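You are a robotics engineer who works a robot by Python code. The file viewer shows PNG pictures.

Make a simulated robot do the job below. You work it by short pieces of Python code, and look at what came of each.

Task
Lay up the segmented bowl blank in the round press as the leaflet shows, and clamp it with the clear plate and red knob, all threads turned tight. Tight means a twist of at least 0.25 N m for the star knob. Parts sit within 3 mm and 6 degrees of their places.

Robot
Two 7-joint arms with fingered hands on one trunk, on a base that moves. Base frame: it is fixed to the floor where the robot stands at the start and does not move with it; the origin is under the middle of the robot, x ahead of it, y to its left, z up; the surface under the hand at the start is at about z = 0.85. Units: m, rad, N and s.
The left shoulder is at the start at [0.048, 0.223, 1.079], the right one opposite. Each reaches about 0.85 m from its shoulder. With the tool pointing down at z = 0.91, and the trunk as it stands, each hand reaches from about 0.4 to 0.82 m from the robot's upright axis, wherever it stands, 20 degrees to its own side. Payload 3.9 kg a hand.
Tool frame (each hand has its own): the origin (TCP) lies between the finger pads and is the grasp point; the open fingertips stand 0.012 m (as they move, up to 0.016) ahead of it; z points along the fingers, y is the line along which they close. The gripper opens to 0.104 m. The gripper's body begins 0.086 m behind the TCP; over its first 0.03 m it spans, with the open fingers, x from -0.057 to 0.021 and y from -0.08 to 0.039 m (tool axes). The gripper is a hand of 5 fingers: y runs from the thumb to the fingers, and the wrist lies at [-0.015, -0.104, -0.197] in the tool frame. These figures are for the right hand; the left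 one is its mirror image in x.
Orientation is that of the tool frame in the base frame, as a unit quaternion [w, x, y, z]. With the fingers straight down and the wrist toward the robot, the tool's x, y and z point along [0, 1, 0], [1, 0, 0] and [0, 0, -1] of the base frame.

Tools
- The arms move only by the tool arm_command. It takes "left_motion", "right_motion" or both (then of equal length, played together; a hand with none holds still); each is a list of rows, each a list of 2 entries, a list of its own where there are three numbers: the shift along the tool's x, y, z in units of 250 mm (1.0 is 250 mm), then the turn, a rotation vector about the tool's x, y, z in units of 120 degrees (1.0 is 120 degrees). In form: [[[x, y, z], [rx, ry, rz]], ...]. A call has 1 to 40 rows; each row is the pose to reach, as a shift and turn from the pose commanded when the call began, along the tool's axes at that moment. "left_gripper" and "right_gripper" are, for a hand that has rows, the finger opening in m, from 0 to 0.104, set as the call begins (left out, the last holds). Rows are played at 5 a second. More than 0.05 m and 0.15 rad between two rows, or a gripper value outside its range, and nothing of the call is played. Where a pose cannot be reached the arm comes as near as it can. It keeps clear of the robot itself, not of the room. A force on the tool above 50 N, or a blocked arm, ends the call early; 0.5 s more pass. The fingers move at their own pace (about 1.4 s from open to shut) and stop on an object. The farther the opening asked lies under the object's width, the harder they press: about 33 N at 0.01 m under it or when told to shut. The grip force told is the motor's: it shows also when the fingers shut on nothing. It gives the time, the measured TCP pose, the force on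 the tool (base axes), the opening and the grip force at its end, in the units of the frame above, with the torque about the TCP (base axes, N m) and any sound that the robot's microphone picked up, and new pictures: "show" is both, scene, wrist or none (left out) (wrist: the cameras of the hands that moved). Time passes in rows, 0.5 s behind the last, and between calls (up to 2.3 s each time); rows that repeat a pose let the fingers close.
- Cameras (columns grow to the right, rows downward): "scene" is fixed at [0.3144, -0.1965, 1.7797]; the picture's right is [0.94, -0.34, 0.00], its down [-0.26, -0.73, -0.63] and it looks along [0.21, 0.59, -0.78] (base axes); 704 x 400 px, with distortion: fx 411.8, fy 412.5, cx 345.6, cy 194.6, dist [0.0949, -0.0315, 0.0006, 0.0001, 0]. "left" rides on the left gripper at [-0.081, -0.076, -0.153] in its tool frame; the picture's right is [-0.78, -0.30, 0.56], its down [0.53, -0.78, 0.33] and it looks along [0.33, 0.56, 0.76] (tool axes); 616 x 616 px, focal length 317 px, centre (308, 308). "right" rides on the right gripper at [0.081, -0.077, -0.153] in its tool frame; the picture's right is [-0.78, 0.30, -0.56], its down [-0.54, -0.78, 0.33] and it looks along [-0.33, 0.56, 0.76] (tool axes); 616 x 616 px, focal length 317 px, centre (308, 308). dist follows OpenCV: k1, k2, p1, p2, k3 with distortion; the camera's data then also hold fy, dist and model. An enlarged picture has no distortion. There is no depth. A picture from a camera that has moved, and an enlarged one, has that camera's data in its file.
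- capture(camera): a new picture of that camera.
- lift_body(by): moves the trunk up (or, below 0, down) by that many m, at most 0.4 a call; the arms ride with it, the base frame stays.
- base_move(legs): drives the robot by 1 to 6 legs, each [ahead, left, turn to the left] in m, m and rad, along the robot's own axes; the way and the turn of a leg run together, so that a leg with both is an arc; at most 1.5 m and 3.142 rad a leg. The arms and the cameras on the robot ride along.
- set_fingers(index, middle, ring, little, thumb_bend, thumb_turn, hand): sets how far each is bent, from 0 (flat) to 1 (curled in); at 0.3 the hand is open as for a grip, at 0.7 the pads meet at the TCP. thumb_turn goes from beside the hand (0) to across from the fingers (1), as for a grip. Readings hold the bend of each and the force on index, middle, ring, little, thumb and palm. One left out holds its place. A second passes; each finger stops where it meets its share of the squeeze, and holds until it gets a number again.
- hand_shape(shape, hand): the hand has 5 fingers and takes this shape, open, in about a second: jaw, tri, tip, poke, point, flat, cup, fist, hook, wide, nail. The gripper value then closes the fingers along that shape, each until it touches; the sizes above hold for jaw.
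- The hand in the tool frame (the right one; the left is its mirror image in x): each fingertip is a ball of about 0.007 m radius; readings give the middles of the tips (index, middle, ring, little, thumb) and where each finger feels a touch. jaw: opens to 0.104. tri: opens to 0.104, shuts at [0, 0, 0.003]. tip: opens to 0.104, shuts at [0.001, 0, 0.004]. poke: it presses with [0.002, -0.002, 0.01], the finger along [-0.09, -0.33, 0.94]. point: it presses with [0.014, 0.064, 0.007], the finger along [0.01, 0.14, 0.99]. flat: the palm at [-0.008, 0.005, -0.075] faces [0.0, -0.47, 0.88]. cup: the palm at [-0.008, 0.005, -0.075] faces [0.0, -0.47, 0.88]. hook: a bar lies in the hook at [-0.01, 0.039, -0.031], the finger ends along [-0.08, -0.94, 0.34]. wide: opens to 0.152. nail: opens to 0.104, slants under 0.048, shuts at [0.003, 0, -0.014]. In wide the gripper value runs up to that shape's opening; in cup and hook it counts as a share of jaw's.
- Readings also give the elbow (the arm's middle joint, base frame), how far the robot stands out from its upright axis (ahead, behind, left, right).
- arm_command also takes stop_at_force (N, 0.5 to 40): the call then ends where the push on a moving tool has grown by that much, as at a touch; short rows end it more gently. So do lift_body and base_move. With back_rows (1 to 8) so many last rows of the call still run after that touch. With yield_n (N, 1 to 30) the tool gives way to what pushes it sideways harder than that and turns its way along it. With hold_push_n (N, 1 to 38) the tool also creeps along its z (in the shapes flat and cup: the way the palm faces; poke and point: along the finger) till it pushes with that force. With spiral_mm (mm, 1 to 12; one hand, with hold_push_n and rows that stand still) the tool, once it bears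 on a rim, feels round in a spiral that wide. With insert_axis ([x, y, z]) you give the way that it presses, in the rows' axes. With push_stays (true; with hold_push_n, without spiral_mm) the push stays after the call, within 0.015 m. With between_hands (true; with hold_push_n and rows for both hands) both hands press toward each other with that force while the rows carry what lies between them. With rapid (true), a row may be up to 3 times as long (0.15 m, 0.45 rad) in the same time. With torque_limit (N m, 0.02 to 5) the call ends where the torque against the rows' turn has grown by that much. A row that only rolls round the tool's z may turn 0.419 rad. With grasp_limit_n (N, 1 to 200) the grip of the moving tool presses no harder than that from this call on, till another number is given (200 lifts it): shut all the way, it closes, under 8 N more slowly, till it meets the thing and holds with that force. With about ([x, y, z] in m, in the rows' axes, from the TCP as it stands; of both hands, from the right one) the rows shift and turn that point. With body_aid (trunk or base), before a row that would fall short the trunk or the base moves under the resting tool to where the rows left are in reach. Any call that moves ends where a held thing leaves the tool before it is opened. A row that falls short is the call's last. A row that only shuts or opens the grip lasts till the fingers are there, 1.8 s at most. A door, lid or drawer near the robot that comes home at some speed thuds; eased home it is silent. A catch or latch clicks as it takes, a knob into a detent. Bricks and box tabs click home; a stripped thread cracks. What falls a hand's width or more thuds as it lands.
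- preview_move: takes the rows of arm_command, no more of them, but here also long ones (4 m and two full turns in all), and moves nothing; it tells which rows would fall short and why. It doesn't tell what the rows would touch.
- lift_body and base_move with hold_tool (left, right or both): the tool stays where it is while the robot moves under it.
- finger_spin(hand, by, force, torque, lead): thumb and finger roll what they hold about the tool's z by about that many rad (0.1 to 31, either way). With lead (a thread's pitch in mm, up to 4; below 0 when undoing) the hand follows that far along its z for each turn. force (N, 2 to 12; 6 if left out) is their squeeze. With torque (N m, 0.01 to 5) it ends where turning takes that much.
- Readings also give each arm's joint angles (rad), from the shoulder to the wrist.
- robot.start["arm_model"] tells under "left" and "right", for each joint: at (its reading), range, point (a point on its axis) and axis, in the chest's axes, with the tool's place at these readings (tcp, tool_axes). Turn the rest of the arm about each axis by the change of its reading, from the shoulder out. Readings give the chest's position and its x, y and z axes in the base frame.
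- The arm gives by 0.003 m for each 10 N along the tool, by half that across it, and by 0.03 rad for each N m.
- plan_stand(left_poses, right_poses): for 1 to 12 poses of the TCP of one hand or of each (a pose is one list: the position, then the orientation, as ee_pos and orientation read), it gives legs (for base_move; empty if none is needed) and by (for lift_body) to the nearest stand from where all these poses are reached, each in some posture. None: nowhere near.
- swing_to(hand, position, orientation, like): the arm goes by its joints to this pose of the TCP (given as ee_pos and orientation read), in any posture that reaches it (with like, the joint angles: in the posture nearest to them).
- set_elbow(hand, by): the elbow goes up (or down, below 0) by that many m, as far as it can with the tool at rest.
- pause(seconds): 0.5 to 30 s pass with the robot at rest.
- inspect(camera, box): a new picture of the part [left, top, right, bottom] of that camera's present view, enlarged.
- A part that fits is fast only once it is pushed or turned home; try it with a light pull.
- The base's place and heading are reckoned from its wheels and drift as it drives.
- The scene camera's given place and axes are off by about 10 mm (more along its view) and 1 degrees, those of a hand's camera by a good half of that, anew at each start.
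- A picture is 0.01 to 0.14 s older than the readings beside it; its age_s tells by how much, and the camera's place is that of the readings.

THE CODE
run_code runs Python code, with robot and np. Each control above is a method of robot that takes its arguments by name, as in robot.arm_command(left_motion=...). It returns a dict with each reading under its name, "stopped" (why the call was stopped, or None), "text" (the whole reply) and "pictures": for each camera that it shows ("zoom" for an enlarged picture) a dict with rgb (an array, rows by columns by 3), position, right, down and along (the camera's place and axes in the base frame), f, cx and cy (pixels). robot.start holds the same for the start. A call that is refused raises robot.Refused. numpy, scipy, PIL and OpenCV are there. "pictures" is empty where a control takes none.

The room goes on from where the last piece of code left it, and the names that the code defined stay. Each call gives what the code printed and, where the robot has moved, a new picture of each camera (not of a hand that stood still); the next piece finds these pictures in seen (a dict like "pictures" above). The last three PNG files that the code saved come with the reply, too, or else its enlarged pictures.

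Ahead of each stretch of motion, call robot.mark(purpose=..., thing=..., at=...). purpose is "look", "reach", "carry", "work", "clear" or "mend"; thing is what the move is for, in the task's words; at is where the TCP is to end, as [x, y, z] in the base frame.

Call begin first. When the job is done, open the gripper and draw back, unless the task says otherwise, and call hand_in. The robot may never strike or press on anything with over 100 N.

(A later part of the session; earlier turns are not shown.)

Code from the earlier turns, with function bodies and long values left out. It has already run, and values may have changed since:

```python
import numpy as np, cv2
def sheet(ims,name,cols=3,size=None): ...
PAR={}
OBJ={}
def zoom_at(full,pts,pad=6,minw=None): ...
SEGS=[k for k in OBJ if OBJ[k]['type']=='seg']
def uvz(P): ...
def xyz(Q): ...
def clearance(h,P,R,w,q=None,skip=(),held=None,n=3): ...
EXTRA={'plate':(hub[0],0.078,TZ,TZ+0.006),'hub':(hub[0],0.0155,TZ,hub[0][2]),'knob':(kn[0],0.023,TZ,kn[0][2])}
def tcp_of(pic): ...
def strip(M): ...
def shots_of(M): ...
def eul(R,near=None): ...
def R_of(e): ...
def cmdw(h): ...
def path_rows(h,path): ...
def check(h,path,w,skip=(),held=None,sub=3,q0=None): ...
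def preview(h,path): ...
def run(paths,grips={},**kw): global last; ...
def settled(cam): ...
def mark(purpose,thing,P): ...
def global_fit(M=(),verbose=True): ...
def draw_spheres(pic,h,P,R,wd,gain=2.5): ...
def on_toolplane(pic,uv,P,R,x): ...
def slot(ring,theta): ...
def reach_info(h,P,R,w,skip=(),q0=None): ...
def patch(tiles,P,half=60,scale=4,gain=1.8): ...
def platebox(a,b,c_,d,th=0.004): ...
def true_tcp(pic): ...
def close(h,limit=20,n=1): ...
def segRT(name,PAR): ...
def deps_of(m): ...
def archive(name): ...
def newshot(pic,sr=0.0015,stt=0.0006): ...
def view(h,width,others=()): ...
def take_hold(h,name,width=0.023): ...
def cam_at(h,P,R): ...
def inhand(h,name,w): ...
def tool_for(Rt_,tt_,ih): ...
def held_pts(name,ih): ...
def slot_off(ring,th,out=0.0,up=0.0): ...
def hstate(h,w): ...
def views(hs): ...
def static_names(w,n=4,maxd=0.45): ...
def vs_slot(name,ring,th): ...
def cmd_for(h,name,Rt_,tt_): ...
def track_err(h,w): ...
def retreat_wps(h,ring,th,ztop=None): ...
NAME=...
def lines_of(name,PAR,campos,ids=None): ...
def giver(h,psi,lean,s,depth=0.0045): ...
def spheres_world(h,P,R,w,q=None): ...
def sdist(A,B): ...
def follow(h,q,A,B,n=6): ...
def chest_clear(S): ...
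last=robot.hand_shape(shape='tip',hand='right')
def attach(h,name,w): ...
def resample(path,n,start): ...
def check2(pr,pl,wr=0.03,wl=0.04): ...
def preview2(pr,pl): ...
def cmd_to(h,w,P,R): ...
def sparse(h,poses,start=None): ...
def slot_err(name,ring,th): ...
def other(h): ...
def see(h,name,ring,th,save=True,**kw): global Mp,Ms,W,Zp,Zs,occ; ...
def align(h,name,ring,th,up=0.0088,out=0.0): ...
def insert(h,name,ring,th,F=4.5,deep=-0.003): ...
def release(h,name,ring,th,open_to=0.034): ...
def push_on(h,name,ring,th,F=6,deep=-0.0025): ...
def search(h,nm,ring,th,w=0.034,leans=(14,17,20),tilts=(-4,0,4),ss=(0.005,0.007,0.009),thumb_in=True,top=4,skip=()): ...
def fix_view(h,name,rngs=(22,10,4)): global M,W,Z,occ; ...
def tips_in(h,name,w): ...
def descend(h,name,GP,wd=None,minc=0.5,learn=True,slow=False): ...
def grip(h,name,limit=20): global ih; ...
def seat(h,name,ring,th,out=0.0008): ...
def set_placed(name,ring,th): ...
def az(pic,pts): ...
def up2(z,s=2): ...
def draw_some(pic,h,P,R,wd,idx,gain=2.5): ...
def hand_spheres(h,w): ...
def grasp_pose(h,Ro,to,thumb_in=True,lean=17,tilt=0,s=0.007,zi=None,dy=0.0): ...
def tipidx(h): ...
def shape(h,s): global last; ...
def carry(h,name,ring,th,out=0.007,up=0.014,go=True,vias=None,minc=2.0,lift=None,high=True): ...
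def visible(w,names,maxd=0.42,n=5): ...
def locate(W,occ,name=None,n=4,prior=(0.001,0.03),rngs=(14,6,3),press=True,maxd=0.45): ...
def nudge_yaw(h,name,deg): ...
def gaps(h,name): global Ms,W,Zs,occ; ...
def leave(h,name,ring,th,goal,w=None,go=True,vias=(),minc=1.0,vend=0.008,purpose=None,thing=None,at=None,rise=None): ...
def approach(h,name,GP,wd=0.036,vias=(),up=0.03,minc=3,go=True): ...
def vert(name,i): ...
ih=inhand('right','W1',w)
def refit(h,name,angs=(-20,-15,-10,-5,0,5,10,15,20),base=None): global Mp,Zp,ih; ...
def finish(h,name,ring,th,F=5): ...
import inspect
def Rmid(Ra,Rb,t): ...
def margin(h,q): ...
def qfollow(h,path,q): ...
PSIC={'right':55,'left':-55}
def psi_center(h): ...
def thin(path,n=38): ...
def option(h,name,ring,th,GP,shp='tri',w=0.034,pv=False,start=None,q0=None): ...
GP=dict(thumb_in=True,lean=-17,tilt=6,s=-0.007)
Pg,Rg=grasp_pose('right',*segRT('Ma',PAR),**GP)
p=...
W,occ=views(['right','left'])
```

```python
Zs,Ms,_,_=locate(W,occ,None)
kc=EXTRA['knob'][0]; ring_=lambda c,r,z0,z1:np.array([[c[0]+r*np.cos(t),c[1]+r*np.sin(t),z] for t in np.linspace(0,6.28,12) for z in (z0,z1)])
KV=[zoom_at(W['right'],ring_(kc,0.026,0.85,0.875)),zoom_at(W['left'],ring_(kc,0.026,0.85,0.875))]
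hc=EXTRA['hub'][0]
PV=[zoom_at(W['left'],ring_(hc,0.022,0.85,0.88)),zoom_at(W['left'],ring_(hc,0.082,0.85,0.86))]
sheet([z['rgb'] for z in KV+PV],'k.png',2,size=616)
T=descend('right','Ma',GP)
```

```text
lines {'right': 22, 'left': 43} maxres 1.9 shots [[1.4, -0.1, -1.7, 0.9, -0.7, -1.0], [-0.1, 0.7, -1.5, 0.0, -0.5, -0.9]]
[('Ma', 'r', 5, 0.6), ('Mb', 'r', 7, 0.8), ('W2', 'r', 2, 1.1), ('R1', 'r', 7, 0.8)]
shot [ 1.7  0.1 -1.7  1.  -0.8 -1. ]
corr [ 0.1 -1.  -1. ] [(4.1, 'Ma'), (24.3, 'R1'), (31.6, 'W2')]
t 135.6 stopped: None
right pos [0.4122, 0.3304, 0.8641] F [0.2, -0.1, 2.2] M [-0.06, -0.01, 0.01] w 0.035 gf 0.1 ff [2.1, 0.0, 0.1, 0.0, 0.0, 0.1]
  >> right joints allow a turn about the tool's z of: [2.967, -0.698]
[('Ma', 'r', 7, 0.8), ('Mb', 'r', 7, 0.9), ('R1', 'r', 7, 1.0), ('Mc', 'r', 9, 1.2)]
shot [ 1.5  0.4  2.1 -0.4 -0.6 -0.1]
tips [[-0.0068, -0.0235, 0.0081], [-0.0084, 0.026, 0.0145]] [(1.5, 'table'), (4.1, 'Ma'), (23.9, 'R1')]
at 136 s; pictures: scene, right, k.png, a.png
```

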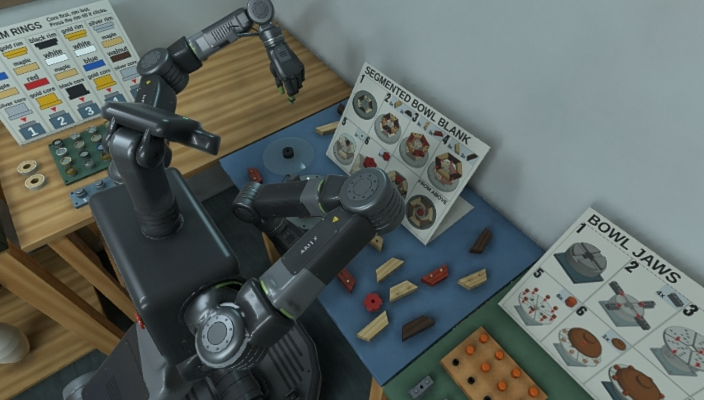

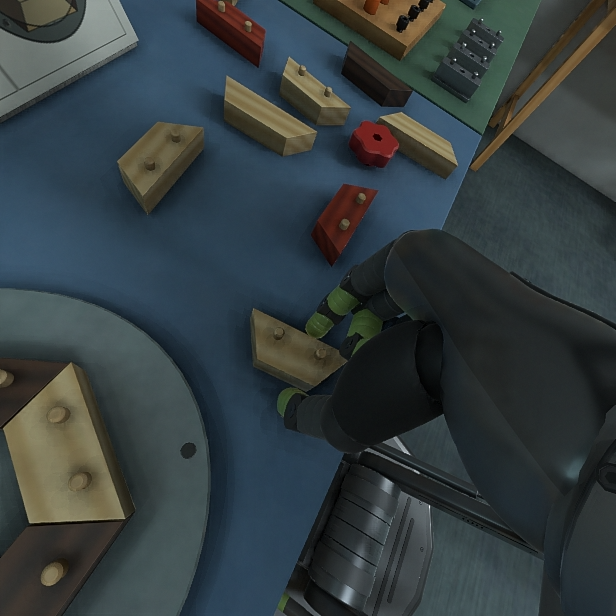

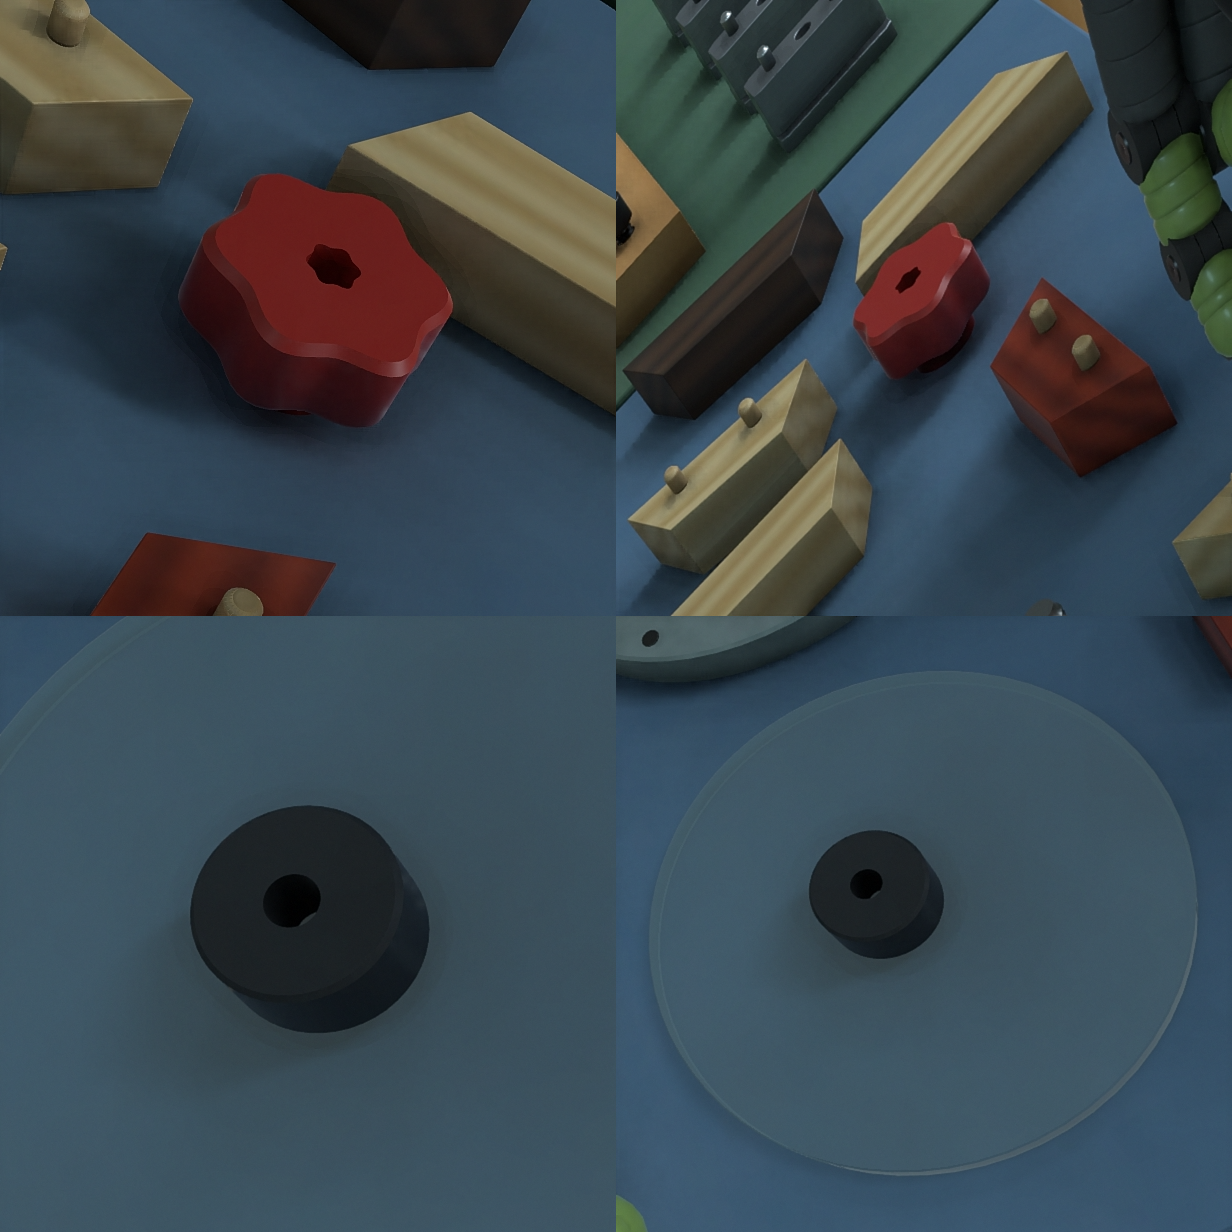

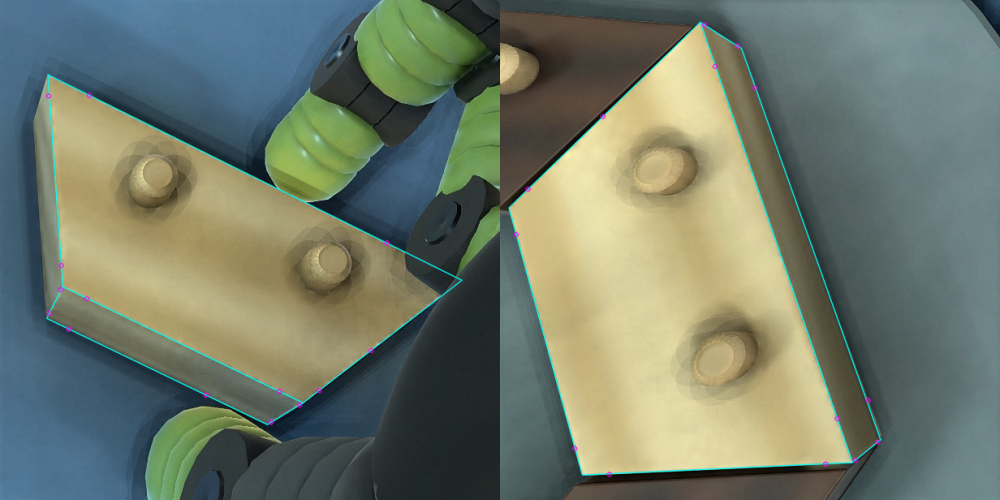

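```python
GRIPTO=[None]
def close(h,limit=20,n=1):
    P,R=cmdw(h) if GRIPTO[0] is None else GRIPTO[0]; GRIPTO[0]=None
    return run({h:[(P,R)]*n},{h:0.0},grasp_limit_n=limit)
P,R=cmdw('right'); Ro,to=segRT('Ma',PAR)
e_=eul(R,psi_center('right')); print(np.degrees(e_)); e_[2]-=np.radians(1.0); R2=R_of(e_)
GRIPTO[0]=(P+[0,0,0.0012],R2)
grip('right','Ma',11)
```

```text
[292.97155127  16.89149274   5.7850816 ]
t 137.0 stopped: None
right pos [0.4109, 0.3311, 0.8667] F [0.5, -0.3, 0.9] M [0.0, 0.0, -0.02] w 0.0236 gf 11.0 ff [10.5, 0.1, 0.1, 0.0, 10.5, 0.1]
  >> right joints allow a turn about the tool's z of: [2.967, -0.698]
[('Mb', 'r', 7, 0.9), ('R1', 'r', 7, 1.2), ('Mc', 'r', 8, 1.4), ('ML1', 'r', 9, 1.0)]
[('Ma', 'r', 8, 1.3)]
moved by grip (along,across,deg) [0.13 0.12] 3.04
free fit - table fit [-0.16  0.56  0.8 ] [ 1.22  0.33 -0.  ] sd [ 0.12  0.15  0.46 10.2   6.66  3.3 ] res 0.8
tips [[-0.0066, -0.0172, 0.0102], [-0.0071, 0.0188, 0.0133]]
at 137 s; pictures: scene, right, a.png
```

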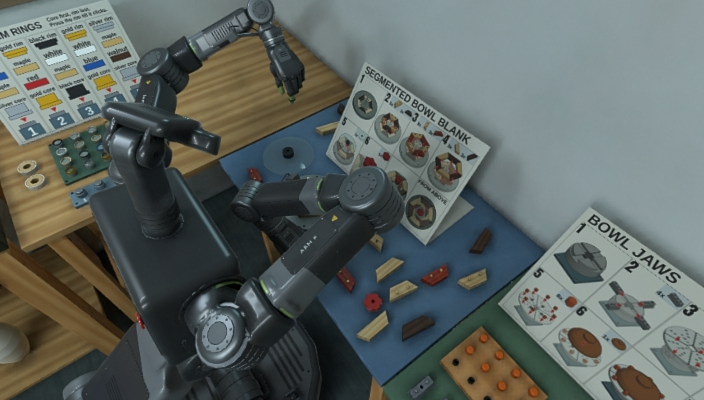

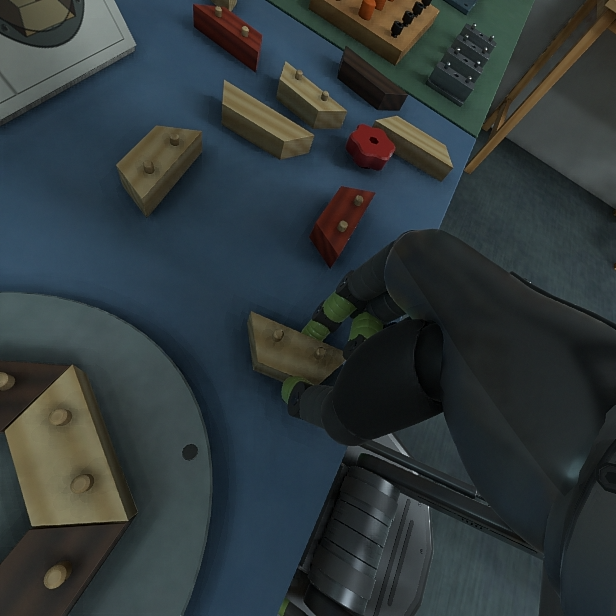

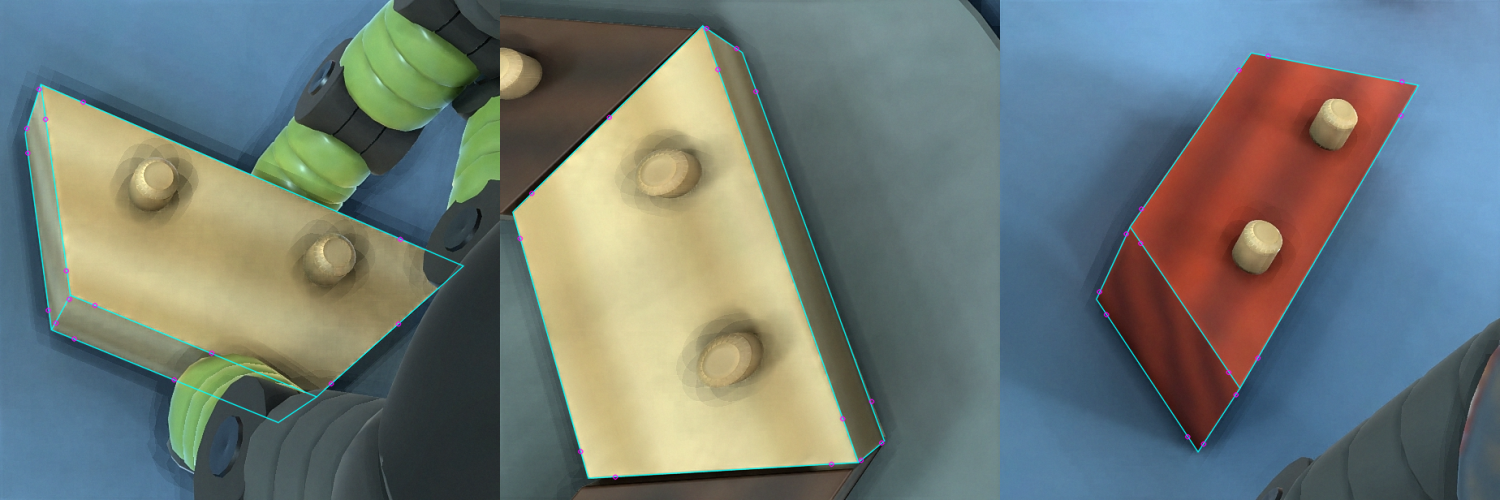

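```python
P0,R0_=cmdw('right'); Ph,Rh=tool_for(*slot_off(1,120,0.007,0.014),ih)
def Emid(h,Ra,Rb,t):
    a=eul(Ra,psi_center(h)); b=eul(Rb,psi_center(h)); return R_of(a+t*(b-a))
for vias,high in (([],True),([(xyz([0.49,0.32,0.965]),Emid('right',R0_,Rh,0.6),0.05)],True),([(xyz([0.50,0.34,0.96]),Emid('right',R0_,Rh,0.7),0.05)],False)):
    p=carry('right','Ma',1,120,go=False,vias=vias,high=high,out=0.008,up=0.016)
    print([tuple(uvz(P).round(3).tolist()) for P,R in p[::3]])
```

```text
29 ([(4.0, 'held-W2', 28), (4.8, 'held-W1', 28), (8.8, 'W1', 28), (9.4, 'post', 28), (16.0, 'held-press', 28)], 'ikfail 0', array([ 2.07, -0.08, -2.05,  1.31,  2.77, -1.1 , -1.03])) every row is in reach ('arms', np.float64(0.101), 'chest', np.float64(0.025))
[(0.484, 0.208, 0.88), (0.489, 0.227, 0.925), (0.497, 0.254, 0.937), (0.504, 0.28, 0.95), (0.511, 0.307, 0.962), (0.519, 0.334, 0.974), (0.526, 0.36, 0.987), (0.534, 0.387, 0.999), (0.543, 0.406, 0.979), (0.551, 0.391, 0.904)]
29 ([(4.0, 'held-W2', 28), (4.8, 'held-W1', 28), (8.8, 'W1', 28), (9.4, 'post', 28), (16.0, 'held-press', 28)], 'ikfail 0', array([ 2.07, -0.08, -2.04,  1.31,  2.77, -1.1 , -1.03])) every row is in reach ('arms', np.float64(0.101), 'chest', np.float64(0.024))
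[(0.484, 0.208, 0.88), (0.485, 0.226, 0.924), (0.486, 0.25, 0.935), (0.488, 0.275, 0.945), (0.489, 0.299, 0.956), (0.493, 0.325, 0.968), (0.509, 0.355, 0.982), (0.526, 0.384, 0.997), (0.543, 0.406, 0.979), (0.551, 0.391, 0.904)]
27 ([(4.0, 'held-W2', 26), (4.8, 'held-W1', 26), (8.8, 'W1', 26), (8.8, 'post', 21), (16.0, 'held-press', 26)], 'ikfail 0', array([ 2.07, -0.08, -2.05,  1.31,  2.78, -1.1 , -1.03])) every row is in reach ('arms', np.float64(0.118), 'chest', np.float64(0.025))
[(0.484, 0.208, 0.88), (0.486, 0.226, 0.922), (0.489, 0.251, 0.93), (0.492, 0.276, 0.939), (0.495, 0.301, 0.947), (0.498, 0.325, 0.955), (0.509, 0.351, 0.954), (0.529, 0.376, 0.938), (0.548, 0.395, 0.918)]
at 137 s; pictures: scene
```

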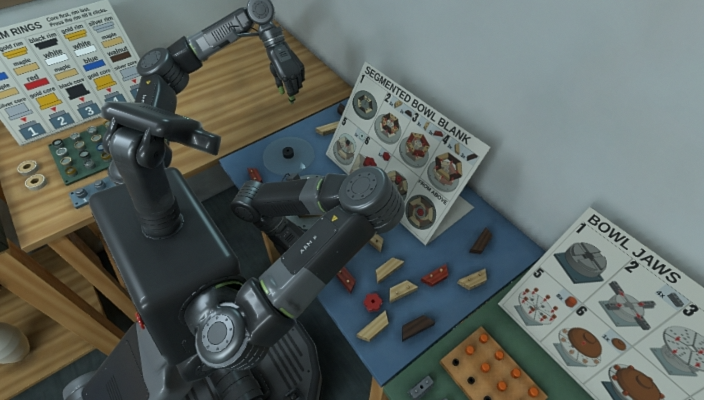

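```python
e,a=carry('right','Ma',1,120,vias=[(xyz([0.495,0.32,0.965]),Emid('right',R0_,Rh,0.6),0.05)],high=True,out=0.008,up=0.017)
```

```text
29 ([(4.0, 'held-W2', 28), (4.8, 'held-W1', 28), (9.4, 'post', 28), (9.6, 'W1', 28), (17.0, 'held-press', 28)], 'ikfail 0', array([ 2.07, -0.08, -2.05,  1.31,  2.78, -1.1 , -1.03])) every row is in reach ('arms', np.float64(0.101), 'chest', np.float64(0.024))
t 143.7 stopped: None
right pos [0.4291, 0.5228, 0.9007] F [-0.4, -0.5, -0.3] M [-0.04, 0.0, 0.02] w 0.023 gf 11.3 ff [10.2, 0.0, 0.0, 0.0, 10.2, 0.0]
   joint angles [1.754, 0.01, -1.613, 1.332, 2.232, -1.288, -0.733]
  >> right joints allow a turn about the tool's z of: [1.571, -1.047]
lines {'right': 20, 'left': 26} maxres 2.9 shots [[-0.5, -0.5, 0.5, -1.2, 0.2, 0.3], [-0.1, 0.9, -1.3, 0.1, -0.5, -0.9]]
[('Ma', 'r', 6, 0.7), ('Ma', 'l', 3, 0.3)]
inhand change [  0.4   0.6   0.6 -27.9  24.3  17.1] sd [0.13 0.12 0.24 7.34 7.22 2.94]
>> along 0.41 out 7.49 up 16.58 mm; roll 0.59 pitch 1.40 yaw -1.90 deg
at 144 s; pictures: scene, right, a.png
```

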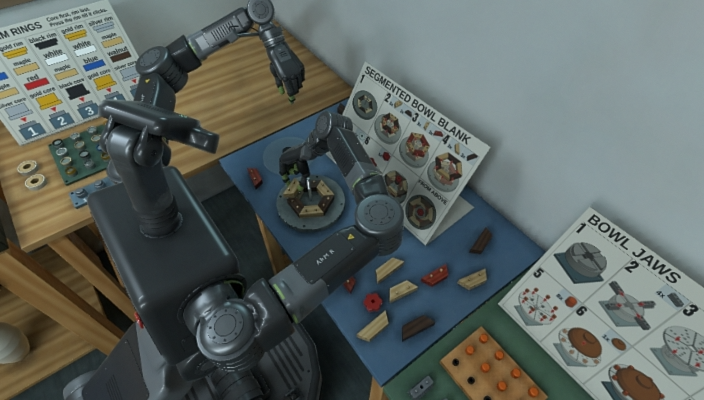

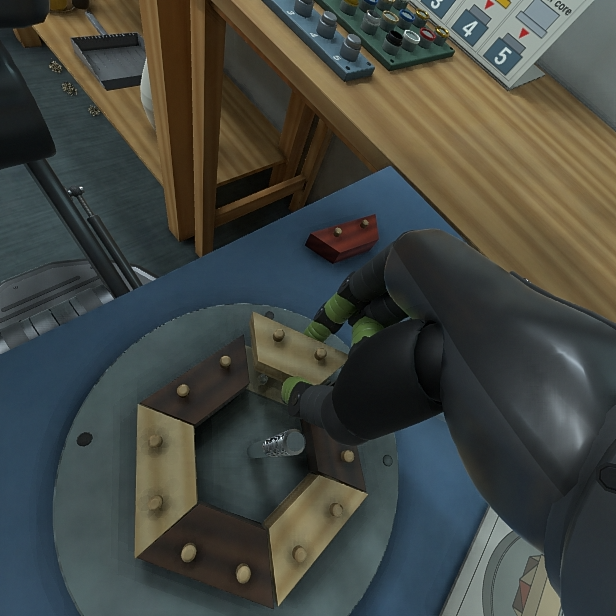

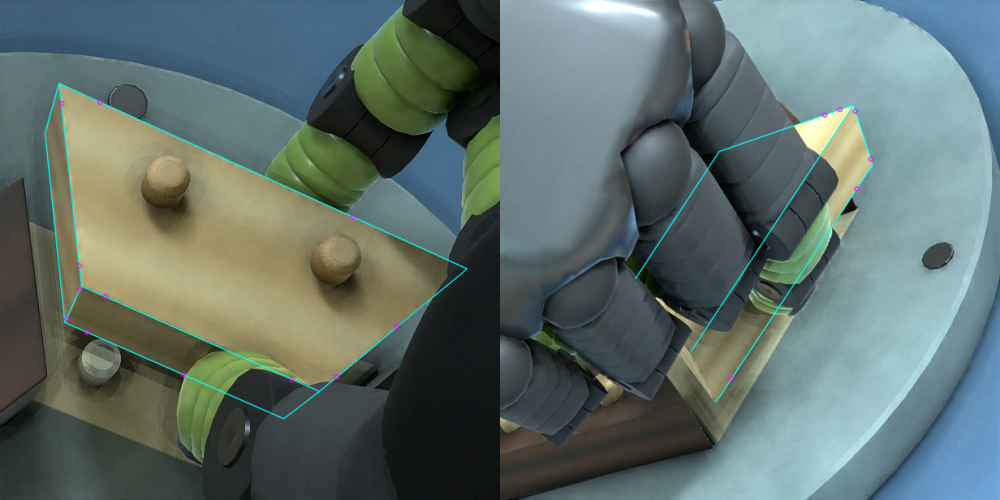

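```python
e,a=align('right','Ma',1,120,up=0.0088,out=0.0012)
```

```text
t 144.6 stopped: None
right pos [0.4354, 0.5193, 0.894] F [0.2, -0.3, -0.8] M [0.02, 0.04, -0.02] w 0.023 gf 11.2 ff [10.3, 0.1, 0.1, 0.1, 10.3, 0.0]
  >> right joints allow a turn about the tool's z of: [1.745, -0.873]
lines {'right': 28, 'left': 27} maxres 2.2 shots [[-0.7, -1.9, 0.4, 1.1, -0.2, -0.3], [-0.3, 0.9, -1.3, 0.1, -0.4, -1.0]]
[('Ma', 'r', 7, 1.4), ('Ma', 'l', 2, 1.2)]
inhand change [ 0.   0.1  0.6  8.3 -5.6 -0.3] sd [0.11 0.13 0.24 7.73 6.31 3.14]
>> along -0.74 out 2.23 up 10.00 mm; roll -0.40 pitch -0.48 yaw 0.22 deg
at 145 s; pictures: scene, right, a.png
```

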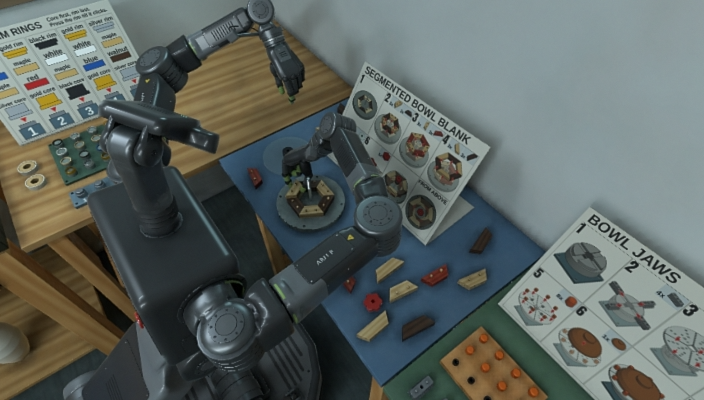

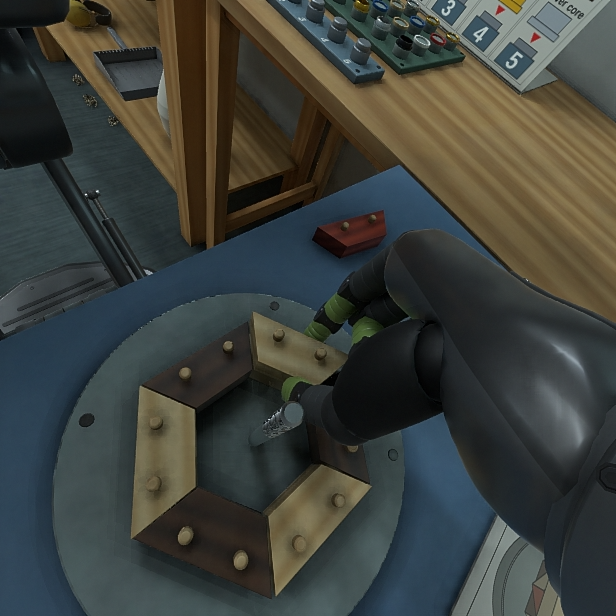

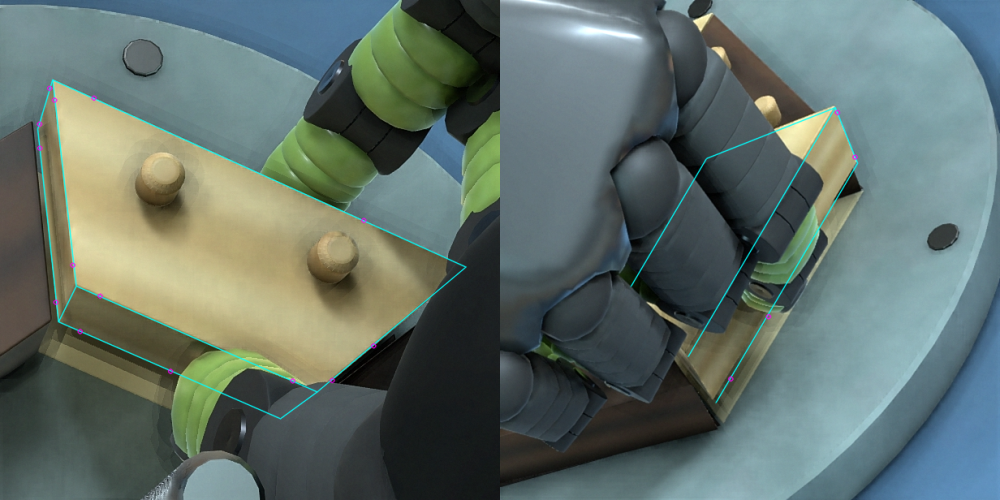

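```python
e,a=finish('right','Ma',1,120,F=6)
```

```text
t 146.1 stopped: None
right pos [0.4353, 0.5162, 0.8836] F [-0.3, -0.3, 2.2] M [0.0, -0.03, 0.0] w 0.0231 gf 10.7 ff [11.1, 0.0, 0.0, 0.0, 10.6, 0.0]
  >> right joints allow a turn about the tool's z of: [1.745, -0.873]
lines {'right': 23, 'left': 23} maxres 2.1 shots [[0.3, -1.9, 0.1, -0.7, -0.4, -0.1], [-0.6, 1.0, -1.5, -0.0, -0.4, -1.2]]
[('Ma', 'r', 4, 0.2), ('Ma', 'l', 1, 0.2)]
inhand change [-0.  -0.3 -0.8 -5.   3.9  4.5] sd [0.17 0.16 0.29 9.27 9.22 3.73]
>> along -0.11 out -0.27 up -0.47 mm; roll 0.26 pitch -0.10 yaw -0.16 deg
at 146 s; pictures: scene, right, a.png
```

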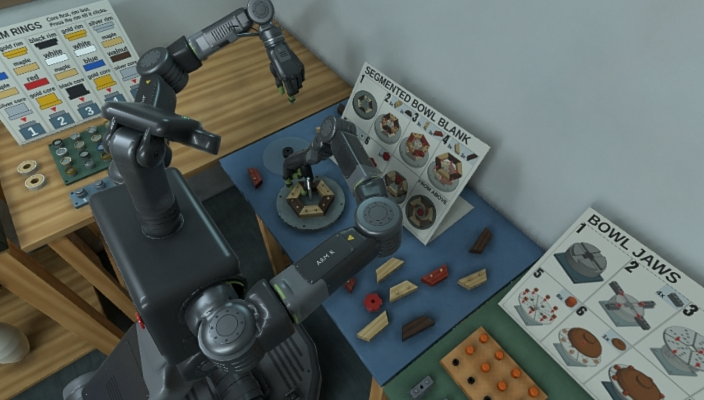

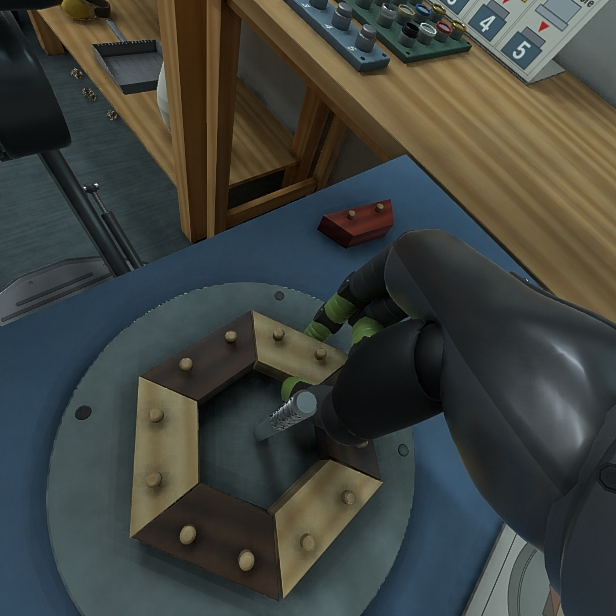

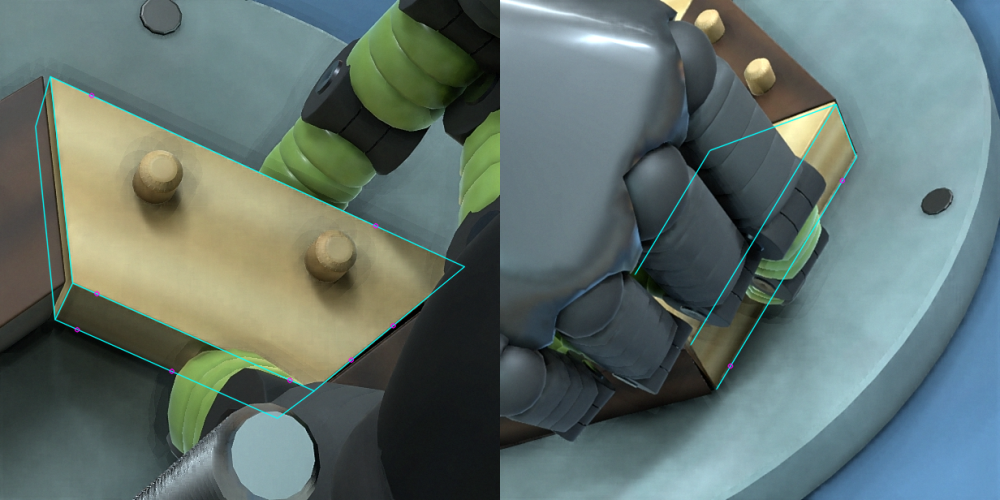

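```python
release('right','Ma',1,120,0.034); g,T=gaps('right','Ma')
for nm in ['Mb','W3','Mf','W1','Ma','W2']: print(nm, vs_slot(nm,*OBJ[nm]['slot']))
print(PAR['dim1'],PAR['dim2'],PAR['dim3'],PAR['h'],PAR['pdim'],PAR['zpeg'])
z=robot.inspect(camera='left',box=[0,100,330,430])['pictures']['zoom']
from PIL import Image
Image.fromarray(np.ascontiguousarray(np.rot90(z['rgb'],-1))).save('l.png')
```

```text
t 147.4 stopped: None
right pos [0.4364, 0.5175, 0.8823] F [0.1, 0.5, 0.4] M [0.0, 0.01, -0.01] w 0.0339 gf 0.0 ff [0.5, 0.0, 0.0, 0.1, 0.1, 0.0]
  >> right joints allow a turn about the tool's z of: [1.745, -0.873]
lines {'right': 27, 'left': 17} maxres 2.1 shots [[-0.2, -1.8, 0.1, -0.6, -0.8, -0.1], [-1.3, 0.3, -1.6, 0.0, -0.2, -0.9]]
gaps mm [2.7 4.8] clear [(1.4, 'press'), (3.5, 'post'), (7.0, 'W1')] along -0.13 out -0.20 up 0.00 mm; roll 0.00 pitch 0.00 yaw -0.14 deg
Mb along -0.49 out 0.35 up 0.00 mm; roll 0.00 pitch 0.00 yaw -0.75 deg
W3 along -0.50 out 0.03 up 0.00 mm; roll 0.00 pitch 0.00 yaw -2.10 deg
Mf along -0.23 out 0.23 up 0.00 mm; roll 0.00 pitch 0.00 yaw -0.73 deg
W1 along 0.25 out 0.01 up 0.00 mm; roll 0.00 pitch 0.00 yaw -1.78 deg
Ma along -0.13 out -0.20 up 0.00 mm; roll 0.00 pitch 0.00 yaw -0.14 deg
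W2 along -0.35 out 0.12 up 0.00 mm; roll 0.00 pitch 0.00 yaw -0.04 deg
[0.02494123 0.02585973] [0.03013422 0.02587605] [0.03532141 0.0258674 ] [0.01764566] [0.03104938 0.05703569 0.095      0.00384401 0.095     ] [0.86942183]
at 147 s; pictures: scene, right, l.png
```

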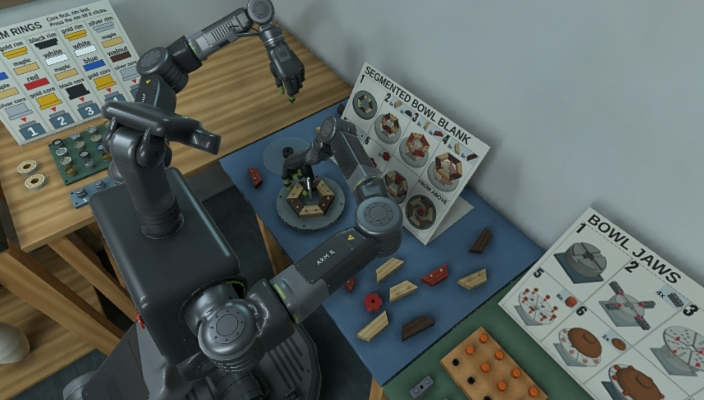

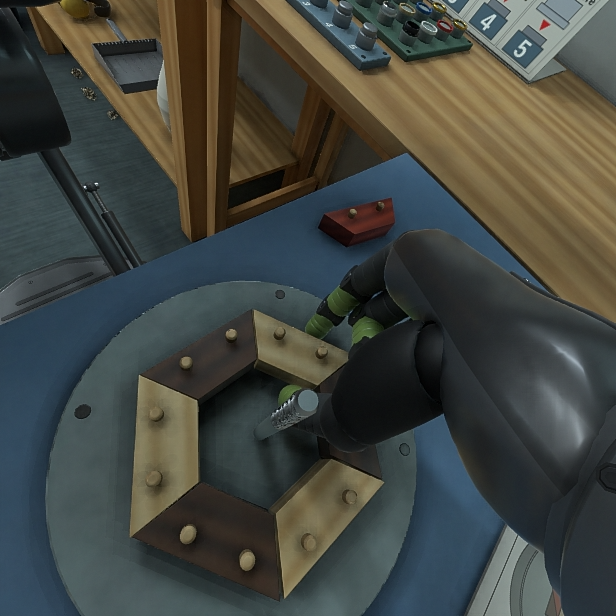

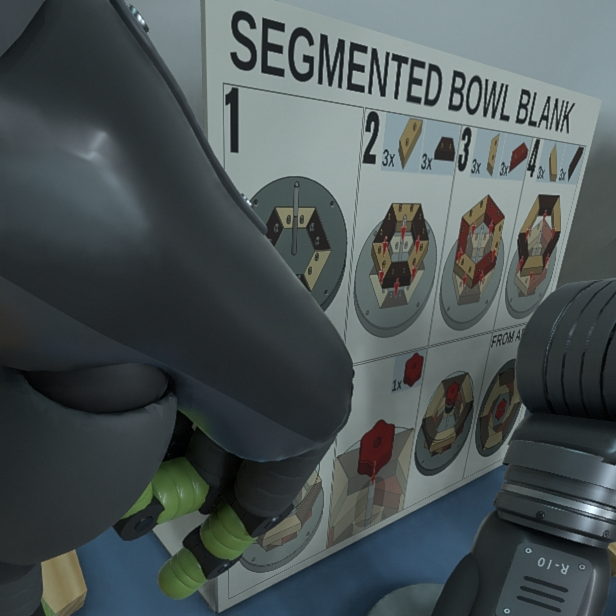

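```python
ims=[]
for box in ([80,170,200,290],[80,120,190,230],[160,130,280,250]):
    z=robot.inspect(camera='left',box=box)['pictures']['zoom']; ims.append(np.ascontiguousarray(np.rot90(z['rgb'],-1)))
sheet(ims,'l.png',3,size=616)
```

```text
at 147 s; pictures: l.png
```

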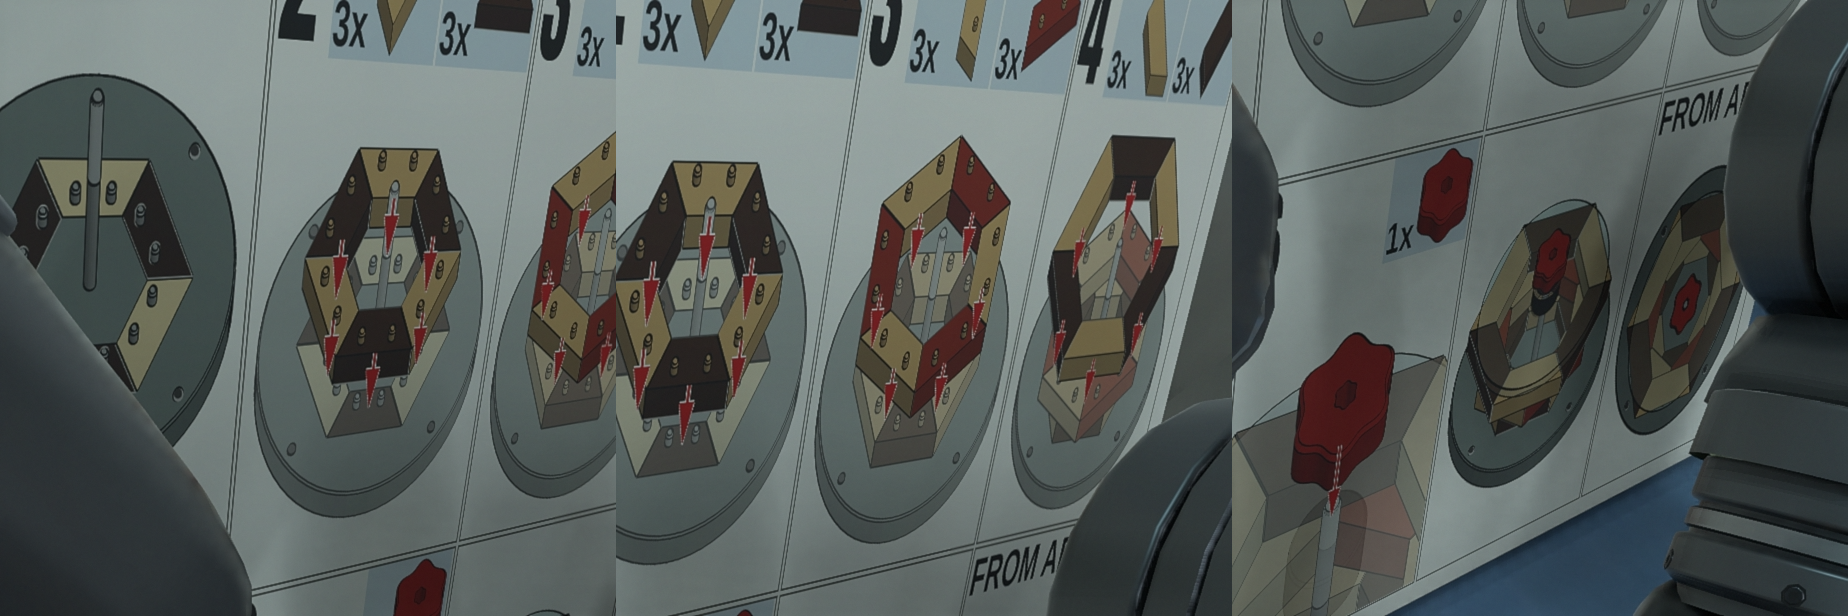

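```python
PSIC['right']=100; PSIC['left']=-80
def best_gp(h,name,ring,th,thumb_in=True,leans=(-18,-12,-6,0,6,12,18),tilts=(0,3),ss=(0,0.003,0.005),want=5.5,top=3,w=0.036):
    res=[]
    for lean in leans:
        for tilt in tilts:
            for s in ss:
                for sg in ((1,-1) if s>0 and lean==0 else (np.sign(lean) or 1,)):
                    s_=s*sg*(1 if thumb_in else 1)
                    for s2 in ({s_,-s_} if not thumb_in else {s_}):
                        P,R=grasp_pose(h,*segRT(name,PAR),thumb_in,lean,tilt,s2); a=clearance(h,P,R,w,None,(name,'table'),n=2)
                        P2,R2=grasp_pose(h,*slot(ring,th),thumb_in,lean,tilt,s2); b=clearance(h,P2,R2,0.034,None,(name,'press'),n=3)
                        bb=[x for x in b if x[1]=='post' or OBJ.get(x[1],{}).get('level',9)>=ring or x[1] not in OBJ] or b
                        sc=min(a[0][0],bb[0][0],want)-0.03*abs(lean)-0.15*abs(s2)*1000-0.15*abs(tilt)
                        res.append((round(sc,2),lean,tilt,s2,a,b))
    res.sort(key=lambda x:-x[0])
    for r_ in res[:top]: print('  ',name,r_)
    return dict(thumb_in=thumb_in,lean=res[0][1],tilt=res[0][2],s=res[0][3])
print({k:OBJ[k].get('level') for k in SEGS})
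for h,nm,th,ti in [('right','Mc',150,True),('right','R1',90,True),('right','R1',-150,True),('right','Md',-90,False),('right','Me',30,True),('right','R2',-30,True),('right','R2',90,True),('left','R3',-150,True),('left','R3',-30,True)]:
    G=best_gp(h,nm,2,th,ti); option(h,nm,2,th,G,'tip')
```

```text
{'Ma': 0, 'Mc': -1, 'Md': -1, 'Me': -1, 'R1': -1, 'R2': -1, 'R3': -1, 'W1': 0, 'W2': 0, 'W3': 0, 'ML1': -1, 'ML2': -1, 'ML3': -1, 'WL1': -1, 'WL2': -1, 'Mf': 0, 'WL3': -1, 'Mb': 0}
   Mc (np.float64(4.51), -18, 0, np.float64(-0.003), [(36.5, 'Mb'), (40.3, 'leaflet')], [(5.9, 'Ma'), (6.1, 'post'), (7.1, 'W2')])
   Mc (np.float64(4.51), -18, 3, np.int64(0), [(36.7, 'Mb'), (48.0, 'press')], [(5.9, 'post'), (6.4, 'Ma'), (7.3, 'W2')])
   Mc (np.float64(4.51), 18, 0, np.float64(0.003), [(33.2, 'leaflet'), (47.3, 'ML1')], [(6.1, 'post'), (6.3, 'W2'), (6.4, 'Ma')])
right tip Mc (2, 150) {'thumb_in': True, 'lean': -18.0, 'tilt': 0.0, 's': -0.003} psi [189. 150.] rows 17 13 bad 0 0 marg (0.13, 6) (0.16, 5) [(36.5, 'Mb'), (40.3, 'leaflet')] [(5.9, 'Ma'), (6.1, 'post')] 
   R1 (np.float64(4.51), -18, 0, np.float64(-0.003), [(41.6, 'ML1'), (63.7, 'W3')], [(6.1, 'W1'), (6.1, 'post'), (7.2, 'Ma')])
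   R1 (np.float64(4.51), -18, 3, np.int64(0), [(42.2, 'ML1'), (61.3, 'knob')], [(5.6, 'W1'), (5.9, 'post'), (7.6, 'Ma')])
   R1 (np.float64(4.51), 18, 0, np.float64(0.003), [(32.5, 'ML1'), (52.4, 'knob')], [(5.7, 'W1'), (6.1, 'post'), (6.2, 'Ma')])
right tip R1 (2, 90) {'thumb_in': True, 'lean': -18.0, 'tilt': 0.0, 's': -0.003} psi [181.  90.] rows 16 19 bad 0 0 marg (0.07, 6) (0.56, 2) [(42.1, 'ML1'), (63.7, 'W3')] [(6.1, 'W1'), (6.1, 'post')] 
   R1 (np.float64(4.51), -18, 0, np.float64(-0.003), [(41.6, 'ML1'), (63.7, 'W3')], [(6.0, 'W2'), (6.1, 'post'), (7.3, 'Mb')])
   R1 (np.float64(4.51), -18, 3, np.int64(0), [(42.2, 'ML1'), (61.3, 'knob')], [(5.9, 'post'), (6.3, 'W2'), (7.5, 'Mb')])
   R1 (np.float64(4.51), 18, 0, np.float64(0.003), [(32.5, 'ML1'), (52.4, 'knob')], [(6.1, 'post'), (6.3, 'Mb'), (6.3, 'W2')])
right tip R1 (2, -150) {'thumb_in': True, 'lean': -18.0, 'tilt': 0.0, 's': -0.003} psi [181. 210.] rows 16 12 bad 0 0 marg (0.07, 6) (0.11, 2) [(42.1, 'ML1'), (63.7, 'W3')] [(6.0, 'W2'), (6.1, 'post')] 
   Md (np.float64(5.32), 6, 0, np.int64(0), [(10.3, 'ML1'), (28.3, 'R2')], [(5.4, 'W3'), (5.5, 'Mb'), (6.4, 'post')])
   Md (np.float64(5.14), 12, 0, np.int64(0), [(9.7, 'ML1'), (28.9, 'R2')], [(5.4, 'W3'), (5.5, 'Mb'), (9.0, 'post')])
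   Md (5.05, 0, 0, 0.003, [(10.2, 'ML1'), (28.7, 'R2')], [(4.9, 'Mb'), (5.8, 'post'), (6.2, 'W3')])
right tip Md (2, -90) {'thumb_in': False, 'lean': 6.0, 'tilt': 0.0, 's': 0.0} psi [80. 90.] rows 17 14 bad 0 0 marg (0.49, 4) (0.46, 4) [(10.9, 'ML1'), (28.7, 'R2')] [(5.4, 'W3'), (5.5, 'Mb')] 
   Me (np.float64(4.51), 18, 0, np.float64(0.003), [(28.9, 'R2'), (39.6, 'leaflet2')], [(6.0, 'Mf'), (6.1, 'W1'), (6.1, 'post')])
   Me (np.float64(4.51), 18, 3, np.int64(0), [(30.1, 'R2'), (39.2, 'leaflet2')], [(5.9, 'post'), (6.0, 'Mf'), (7.6, 'W1')])
   Me (np.float64(4.21), 18, 0, np.float64(0.005), [(27.4, 'R2'), (40.8, 'leaflet2')], [(5.9, 'W1'), (6.0, 'Mf'), (7.3, 'post')])
right tip Me (2, 30) {'thumb_in': True, 'lean': 18.0, 'tilt': 0.0, 's': 0.003} psi [78. 30.] rows 20 19 bad 0 0 marg (0.8, 5) (0.35, 2) [(29.1, 'R2'), (39.9, 'leaflet2')] [(6.0, 'Mf'), (6.1, 'W1')] 
   R2 (np.float64(4.51), -18, 0, np.float64(-0.003), [(17.6, 'Me'), (29.8, 'WL2')], [(6.1, 'W3'), (6.1, 'post'), (7.3, 'Mf')])
   R2 (np.float64(4.51), -18, 3, np.int64(0), [(19.8, 'Me'), (29.9, 'WL2')], [(5.4, 'W3'), (5.9, 'post'), (7.6, 'Mf')])
   R2 (np.float64(4.51), 18, 0, np.float64(0.003), [(24.6, 'Md'), (24.8, 'Me')], [(5.5, 'W3'), (6.1, 'post'), (6.3, 'Mf')])
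right tip R2 (2, -30) {'thumb_in': True, 'lean': -18.0, 'tilt': 0.0, 's': -0.003} psi [ 84. -30.] rows 18 23 bad 0 0 marg (0.48, 6) (0.35, 7) [(17.2, 'Me'), (29.8, 'WL2')] [(6.1, 'W3'), (6.1, 'post')] 
   R2 (np.float64(4.51), -18, 0, np.float64(-0.003), [(17.6, 'Me'), (29.8, 'WL2')], [(6.1, 'W1'), (6.1, 'post'), (7.2, 'Ma')])
   R2 (np.float64(4.51), -18, 3, np.int64(0), [(19.8, 'Me'), (29.9, 'WL2')], [(5.6, 'W1'), (5.9, 'post'), (7.6, 'Ma')])
   R2 (np.float64(4.51), 18, 0, np.float64(0.003), [(24.6, 'Md'), (24.8, 'Me')], [(5.7, 'W1'), (6.1, 'post'), (6.2, 'Ma')])
right tip R2 (2, 90) {'thumb_in': True, 'lean': -18.0, 'tilt': 0.0, 's': -0.003} psi [84. 90.] rows 18 18 bad 0 0 marg (0.48, 6) (0.57, 2) [(17.2, 'Me'), (29.8, 'WL2')] [(6.1, 'W1'), (6.1, 'post')] 
   R3 (np.float64(4.51), -18, 0, np.float64(-0.003), [(21.8, 'plate'), (40.2, 'W1')], [(6.0, 'Mb'), (6.1, 'post'), (7.1, 'W2')])
   R3 (np.float64(4.51), -18, 3, np.int64(0), [(21.5, 'plate'), (41.6, 'W1')], [(5.9, 'post'), (6.5, 'Mb'), (7.3, 'W2')])
   R3 (np.float64(4.51), 18, 0, np.float64(0.003), [(17.7, 'plate'), (53.4, 'W1')], [(6.1, 'post'), (6.3, 'W2'), (6.5, 'Mb')])
left tip R3 (2, -150) {'thumb_in': True, 'lean': -18.0, 'tilt': 0.0, 's': -0.003} psi [-191. -150.] rows 19 12 bad 0 0 marg (0.14, 6) (0.37, 5) [(22.5, 'plate'), (40.4, 'W2')] [(6.0, 'Mb'), (6.1, 'post')] 
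   R3 (np.float64(4.51), -18, 0, np.float64(-0.003), [(21.8, 'plate'), (40.2, 'W1')], [(6.0, 'Mf'), (6.1, 'post'), (6.3, 'W3')])
   R3 (np.float64(4.51), -18, 3, np.int64(0), [(21.5, 'plate'), (41.6, 'W1')], [(5.9, 'post'), (6.4, 'W3'), (6.5, 'Mf')])
   R3 (np.float64(4.51), 18, 0, np.float64(0.003), [(17.7, 'plate'), (53.4, 'W1')], [(6.1, 'post'), (6.4, 'W3'), (6.6, 'Mf')])
left tip R3 (2, -30) {'thumb_in': True, 'lean': -18.0, 'tilt': 0.0, 's': -0.003} psi [-191.  -30.] rows 19 29 bad 0 0 marg (0.14, 6) (0.03, 3) [(22.5, 'plate'), (40.4, 'W2')] [(6.0, 'Mf'), (6.1, 'post')]
at 147 s; pictures: none, as the robot has not moved
```

```python
for lean,s in ((-16,-0.002),(16,0.002)):
    G=dict(thumb_in=True,lean=lean,tilt=1.5,s=s); option('right','Mc',2,150,G,'tip')
    Pg,Rg=grasp_pose('right',*segRT('Mc',PAR),**G); print(uvz(Pg))
    p=leave('right','Ma',1,120,goal=[(Pg+[0,0,0.095],Rg,0.04),(Pg+[0,0,0.03],Rg)],w=0.036,go=False)
    print([tuple(uvz(P).round(3).tolist()) for P,R in p[::2]])
```

```text
right tip Mc (2, 150) {'thumb_in': True, 'lean': -16.0, 'tilt': 1.5, 's': -0.002} psi [189. 150.] rows 17 13 bad 0 0 marg (0.12, 6) (0.25, 5) [(38.2, 'Mb'), (46.8, 'leaflet')] [(5.0, 'post'), (6.6, 'Ma')] 
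[0.63794663 0.14739439 0.86603862]
17 ([(3.2, 'post', 0), (4.6, 'Ma', 0), (8.5, 'W1', 0), (21.1, 'Mc', 16), (21.3, 'W2', 0)], 'ikfail 0', array([ 1.96,  0.19, -1.96,  1.3 ,  2.24, -1.91, -2.17])) every row is in reach ('arms', np.float64(0.107), 'chest', np.float64(0.171))
[(0.556, 0.382, 0.892), (0.55, 0.392, 0.953), (0.557, 0.369, 0.989), (0.575, 0.32, 0.983), (0.593, 0.27, 0.977), (0.611, 0.221, 0.97), (0.629, 0.171, 0.964), (0.638, 0.147, 0.921), (0.638, 0.147, 0.896)]
right tip Mc (2, 150) {'thumb_in': True, 'lean': 16.0, 'tilt': 1.5, 's': 0.002} psi [189. 150.] rows 18 13 bad 0 0 marg (0.09, 6) (0.63, 2) [(40.5, 'leaflet'), (49.3, 'ML1')] [(5.0, 'post'), (6.3, 'Ma')] 
[0.6388515  0.14181402 0.86631426]
18 ([(3.2, 'post', 0), (4.6, 'Ma', 0), (8.5, 'W1', 0), (20.9, 'Mc', 17), (21.3, 'W2', 0)], 'ikfail 0', array([ 1.65,  0.49, -1.43,  1.38,  2.14, -1.94, -2.35])) every row is in reach ('arms', np.float64(0.108), 'chest', np.float64(0.172))
[(0.556, 0.382, 0.892), (0.55, 0.392, 0.953), (0.556, 0.371, 0.99), (0.573, 0.325, 0.984), (0.589, 0.279, 0.978), (0.606, 0.233, 0.973), (0.622, 0.188, 0.967), (0.638, 0.145, 0.947), (0.639, 0.142, 0.904)]
at 147 s; pictures: scene
```

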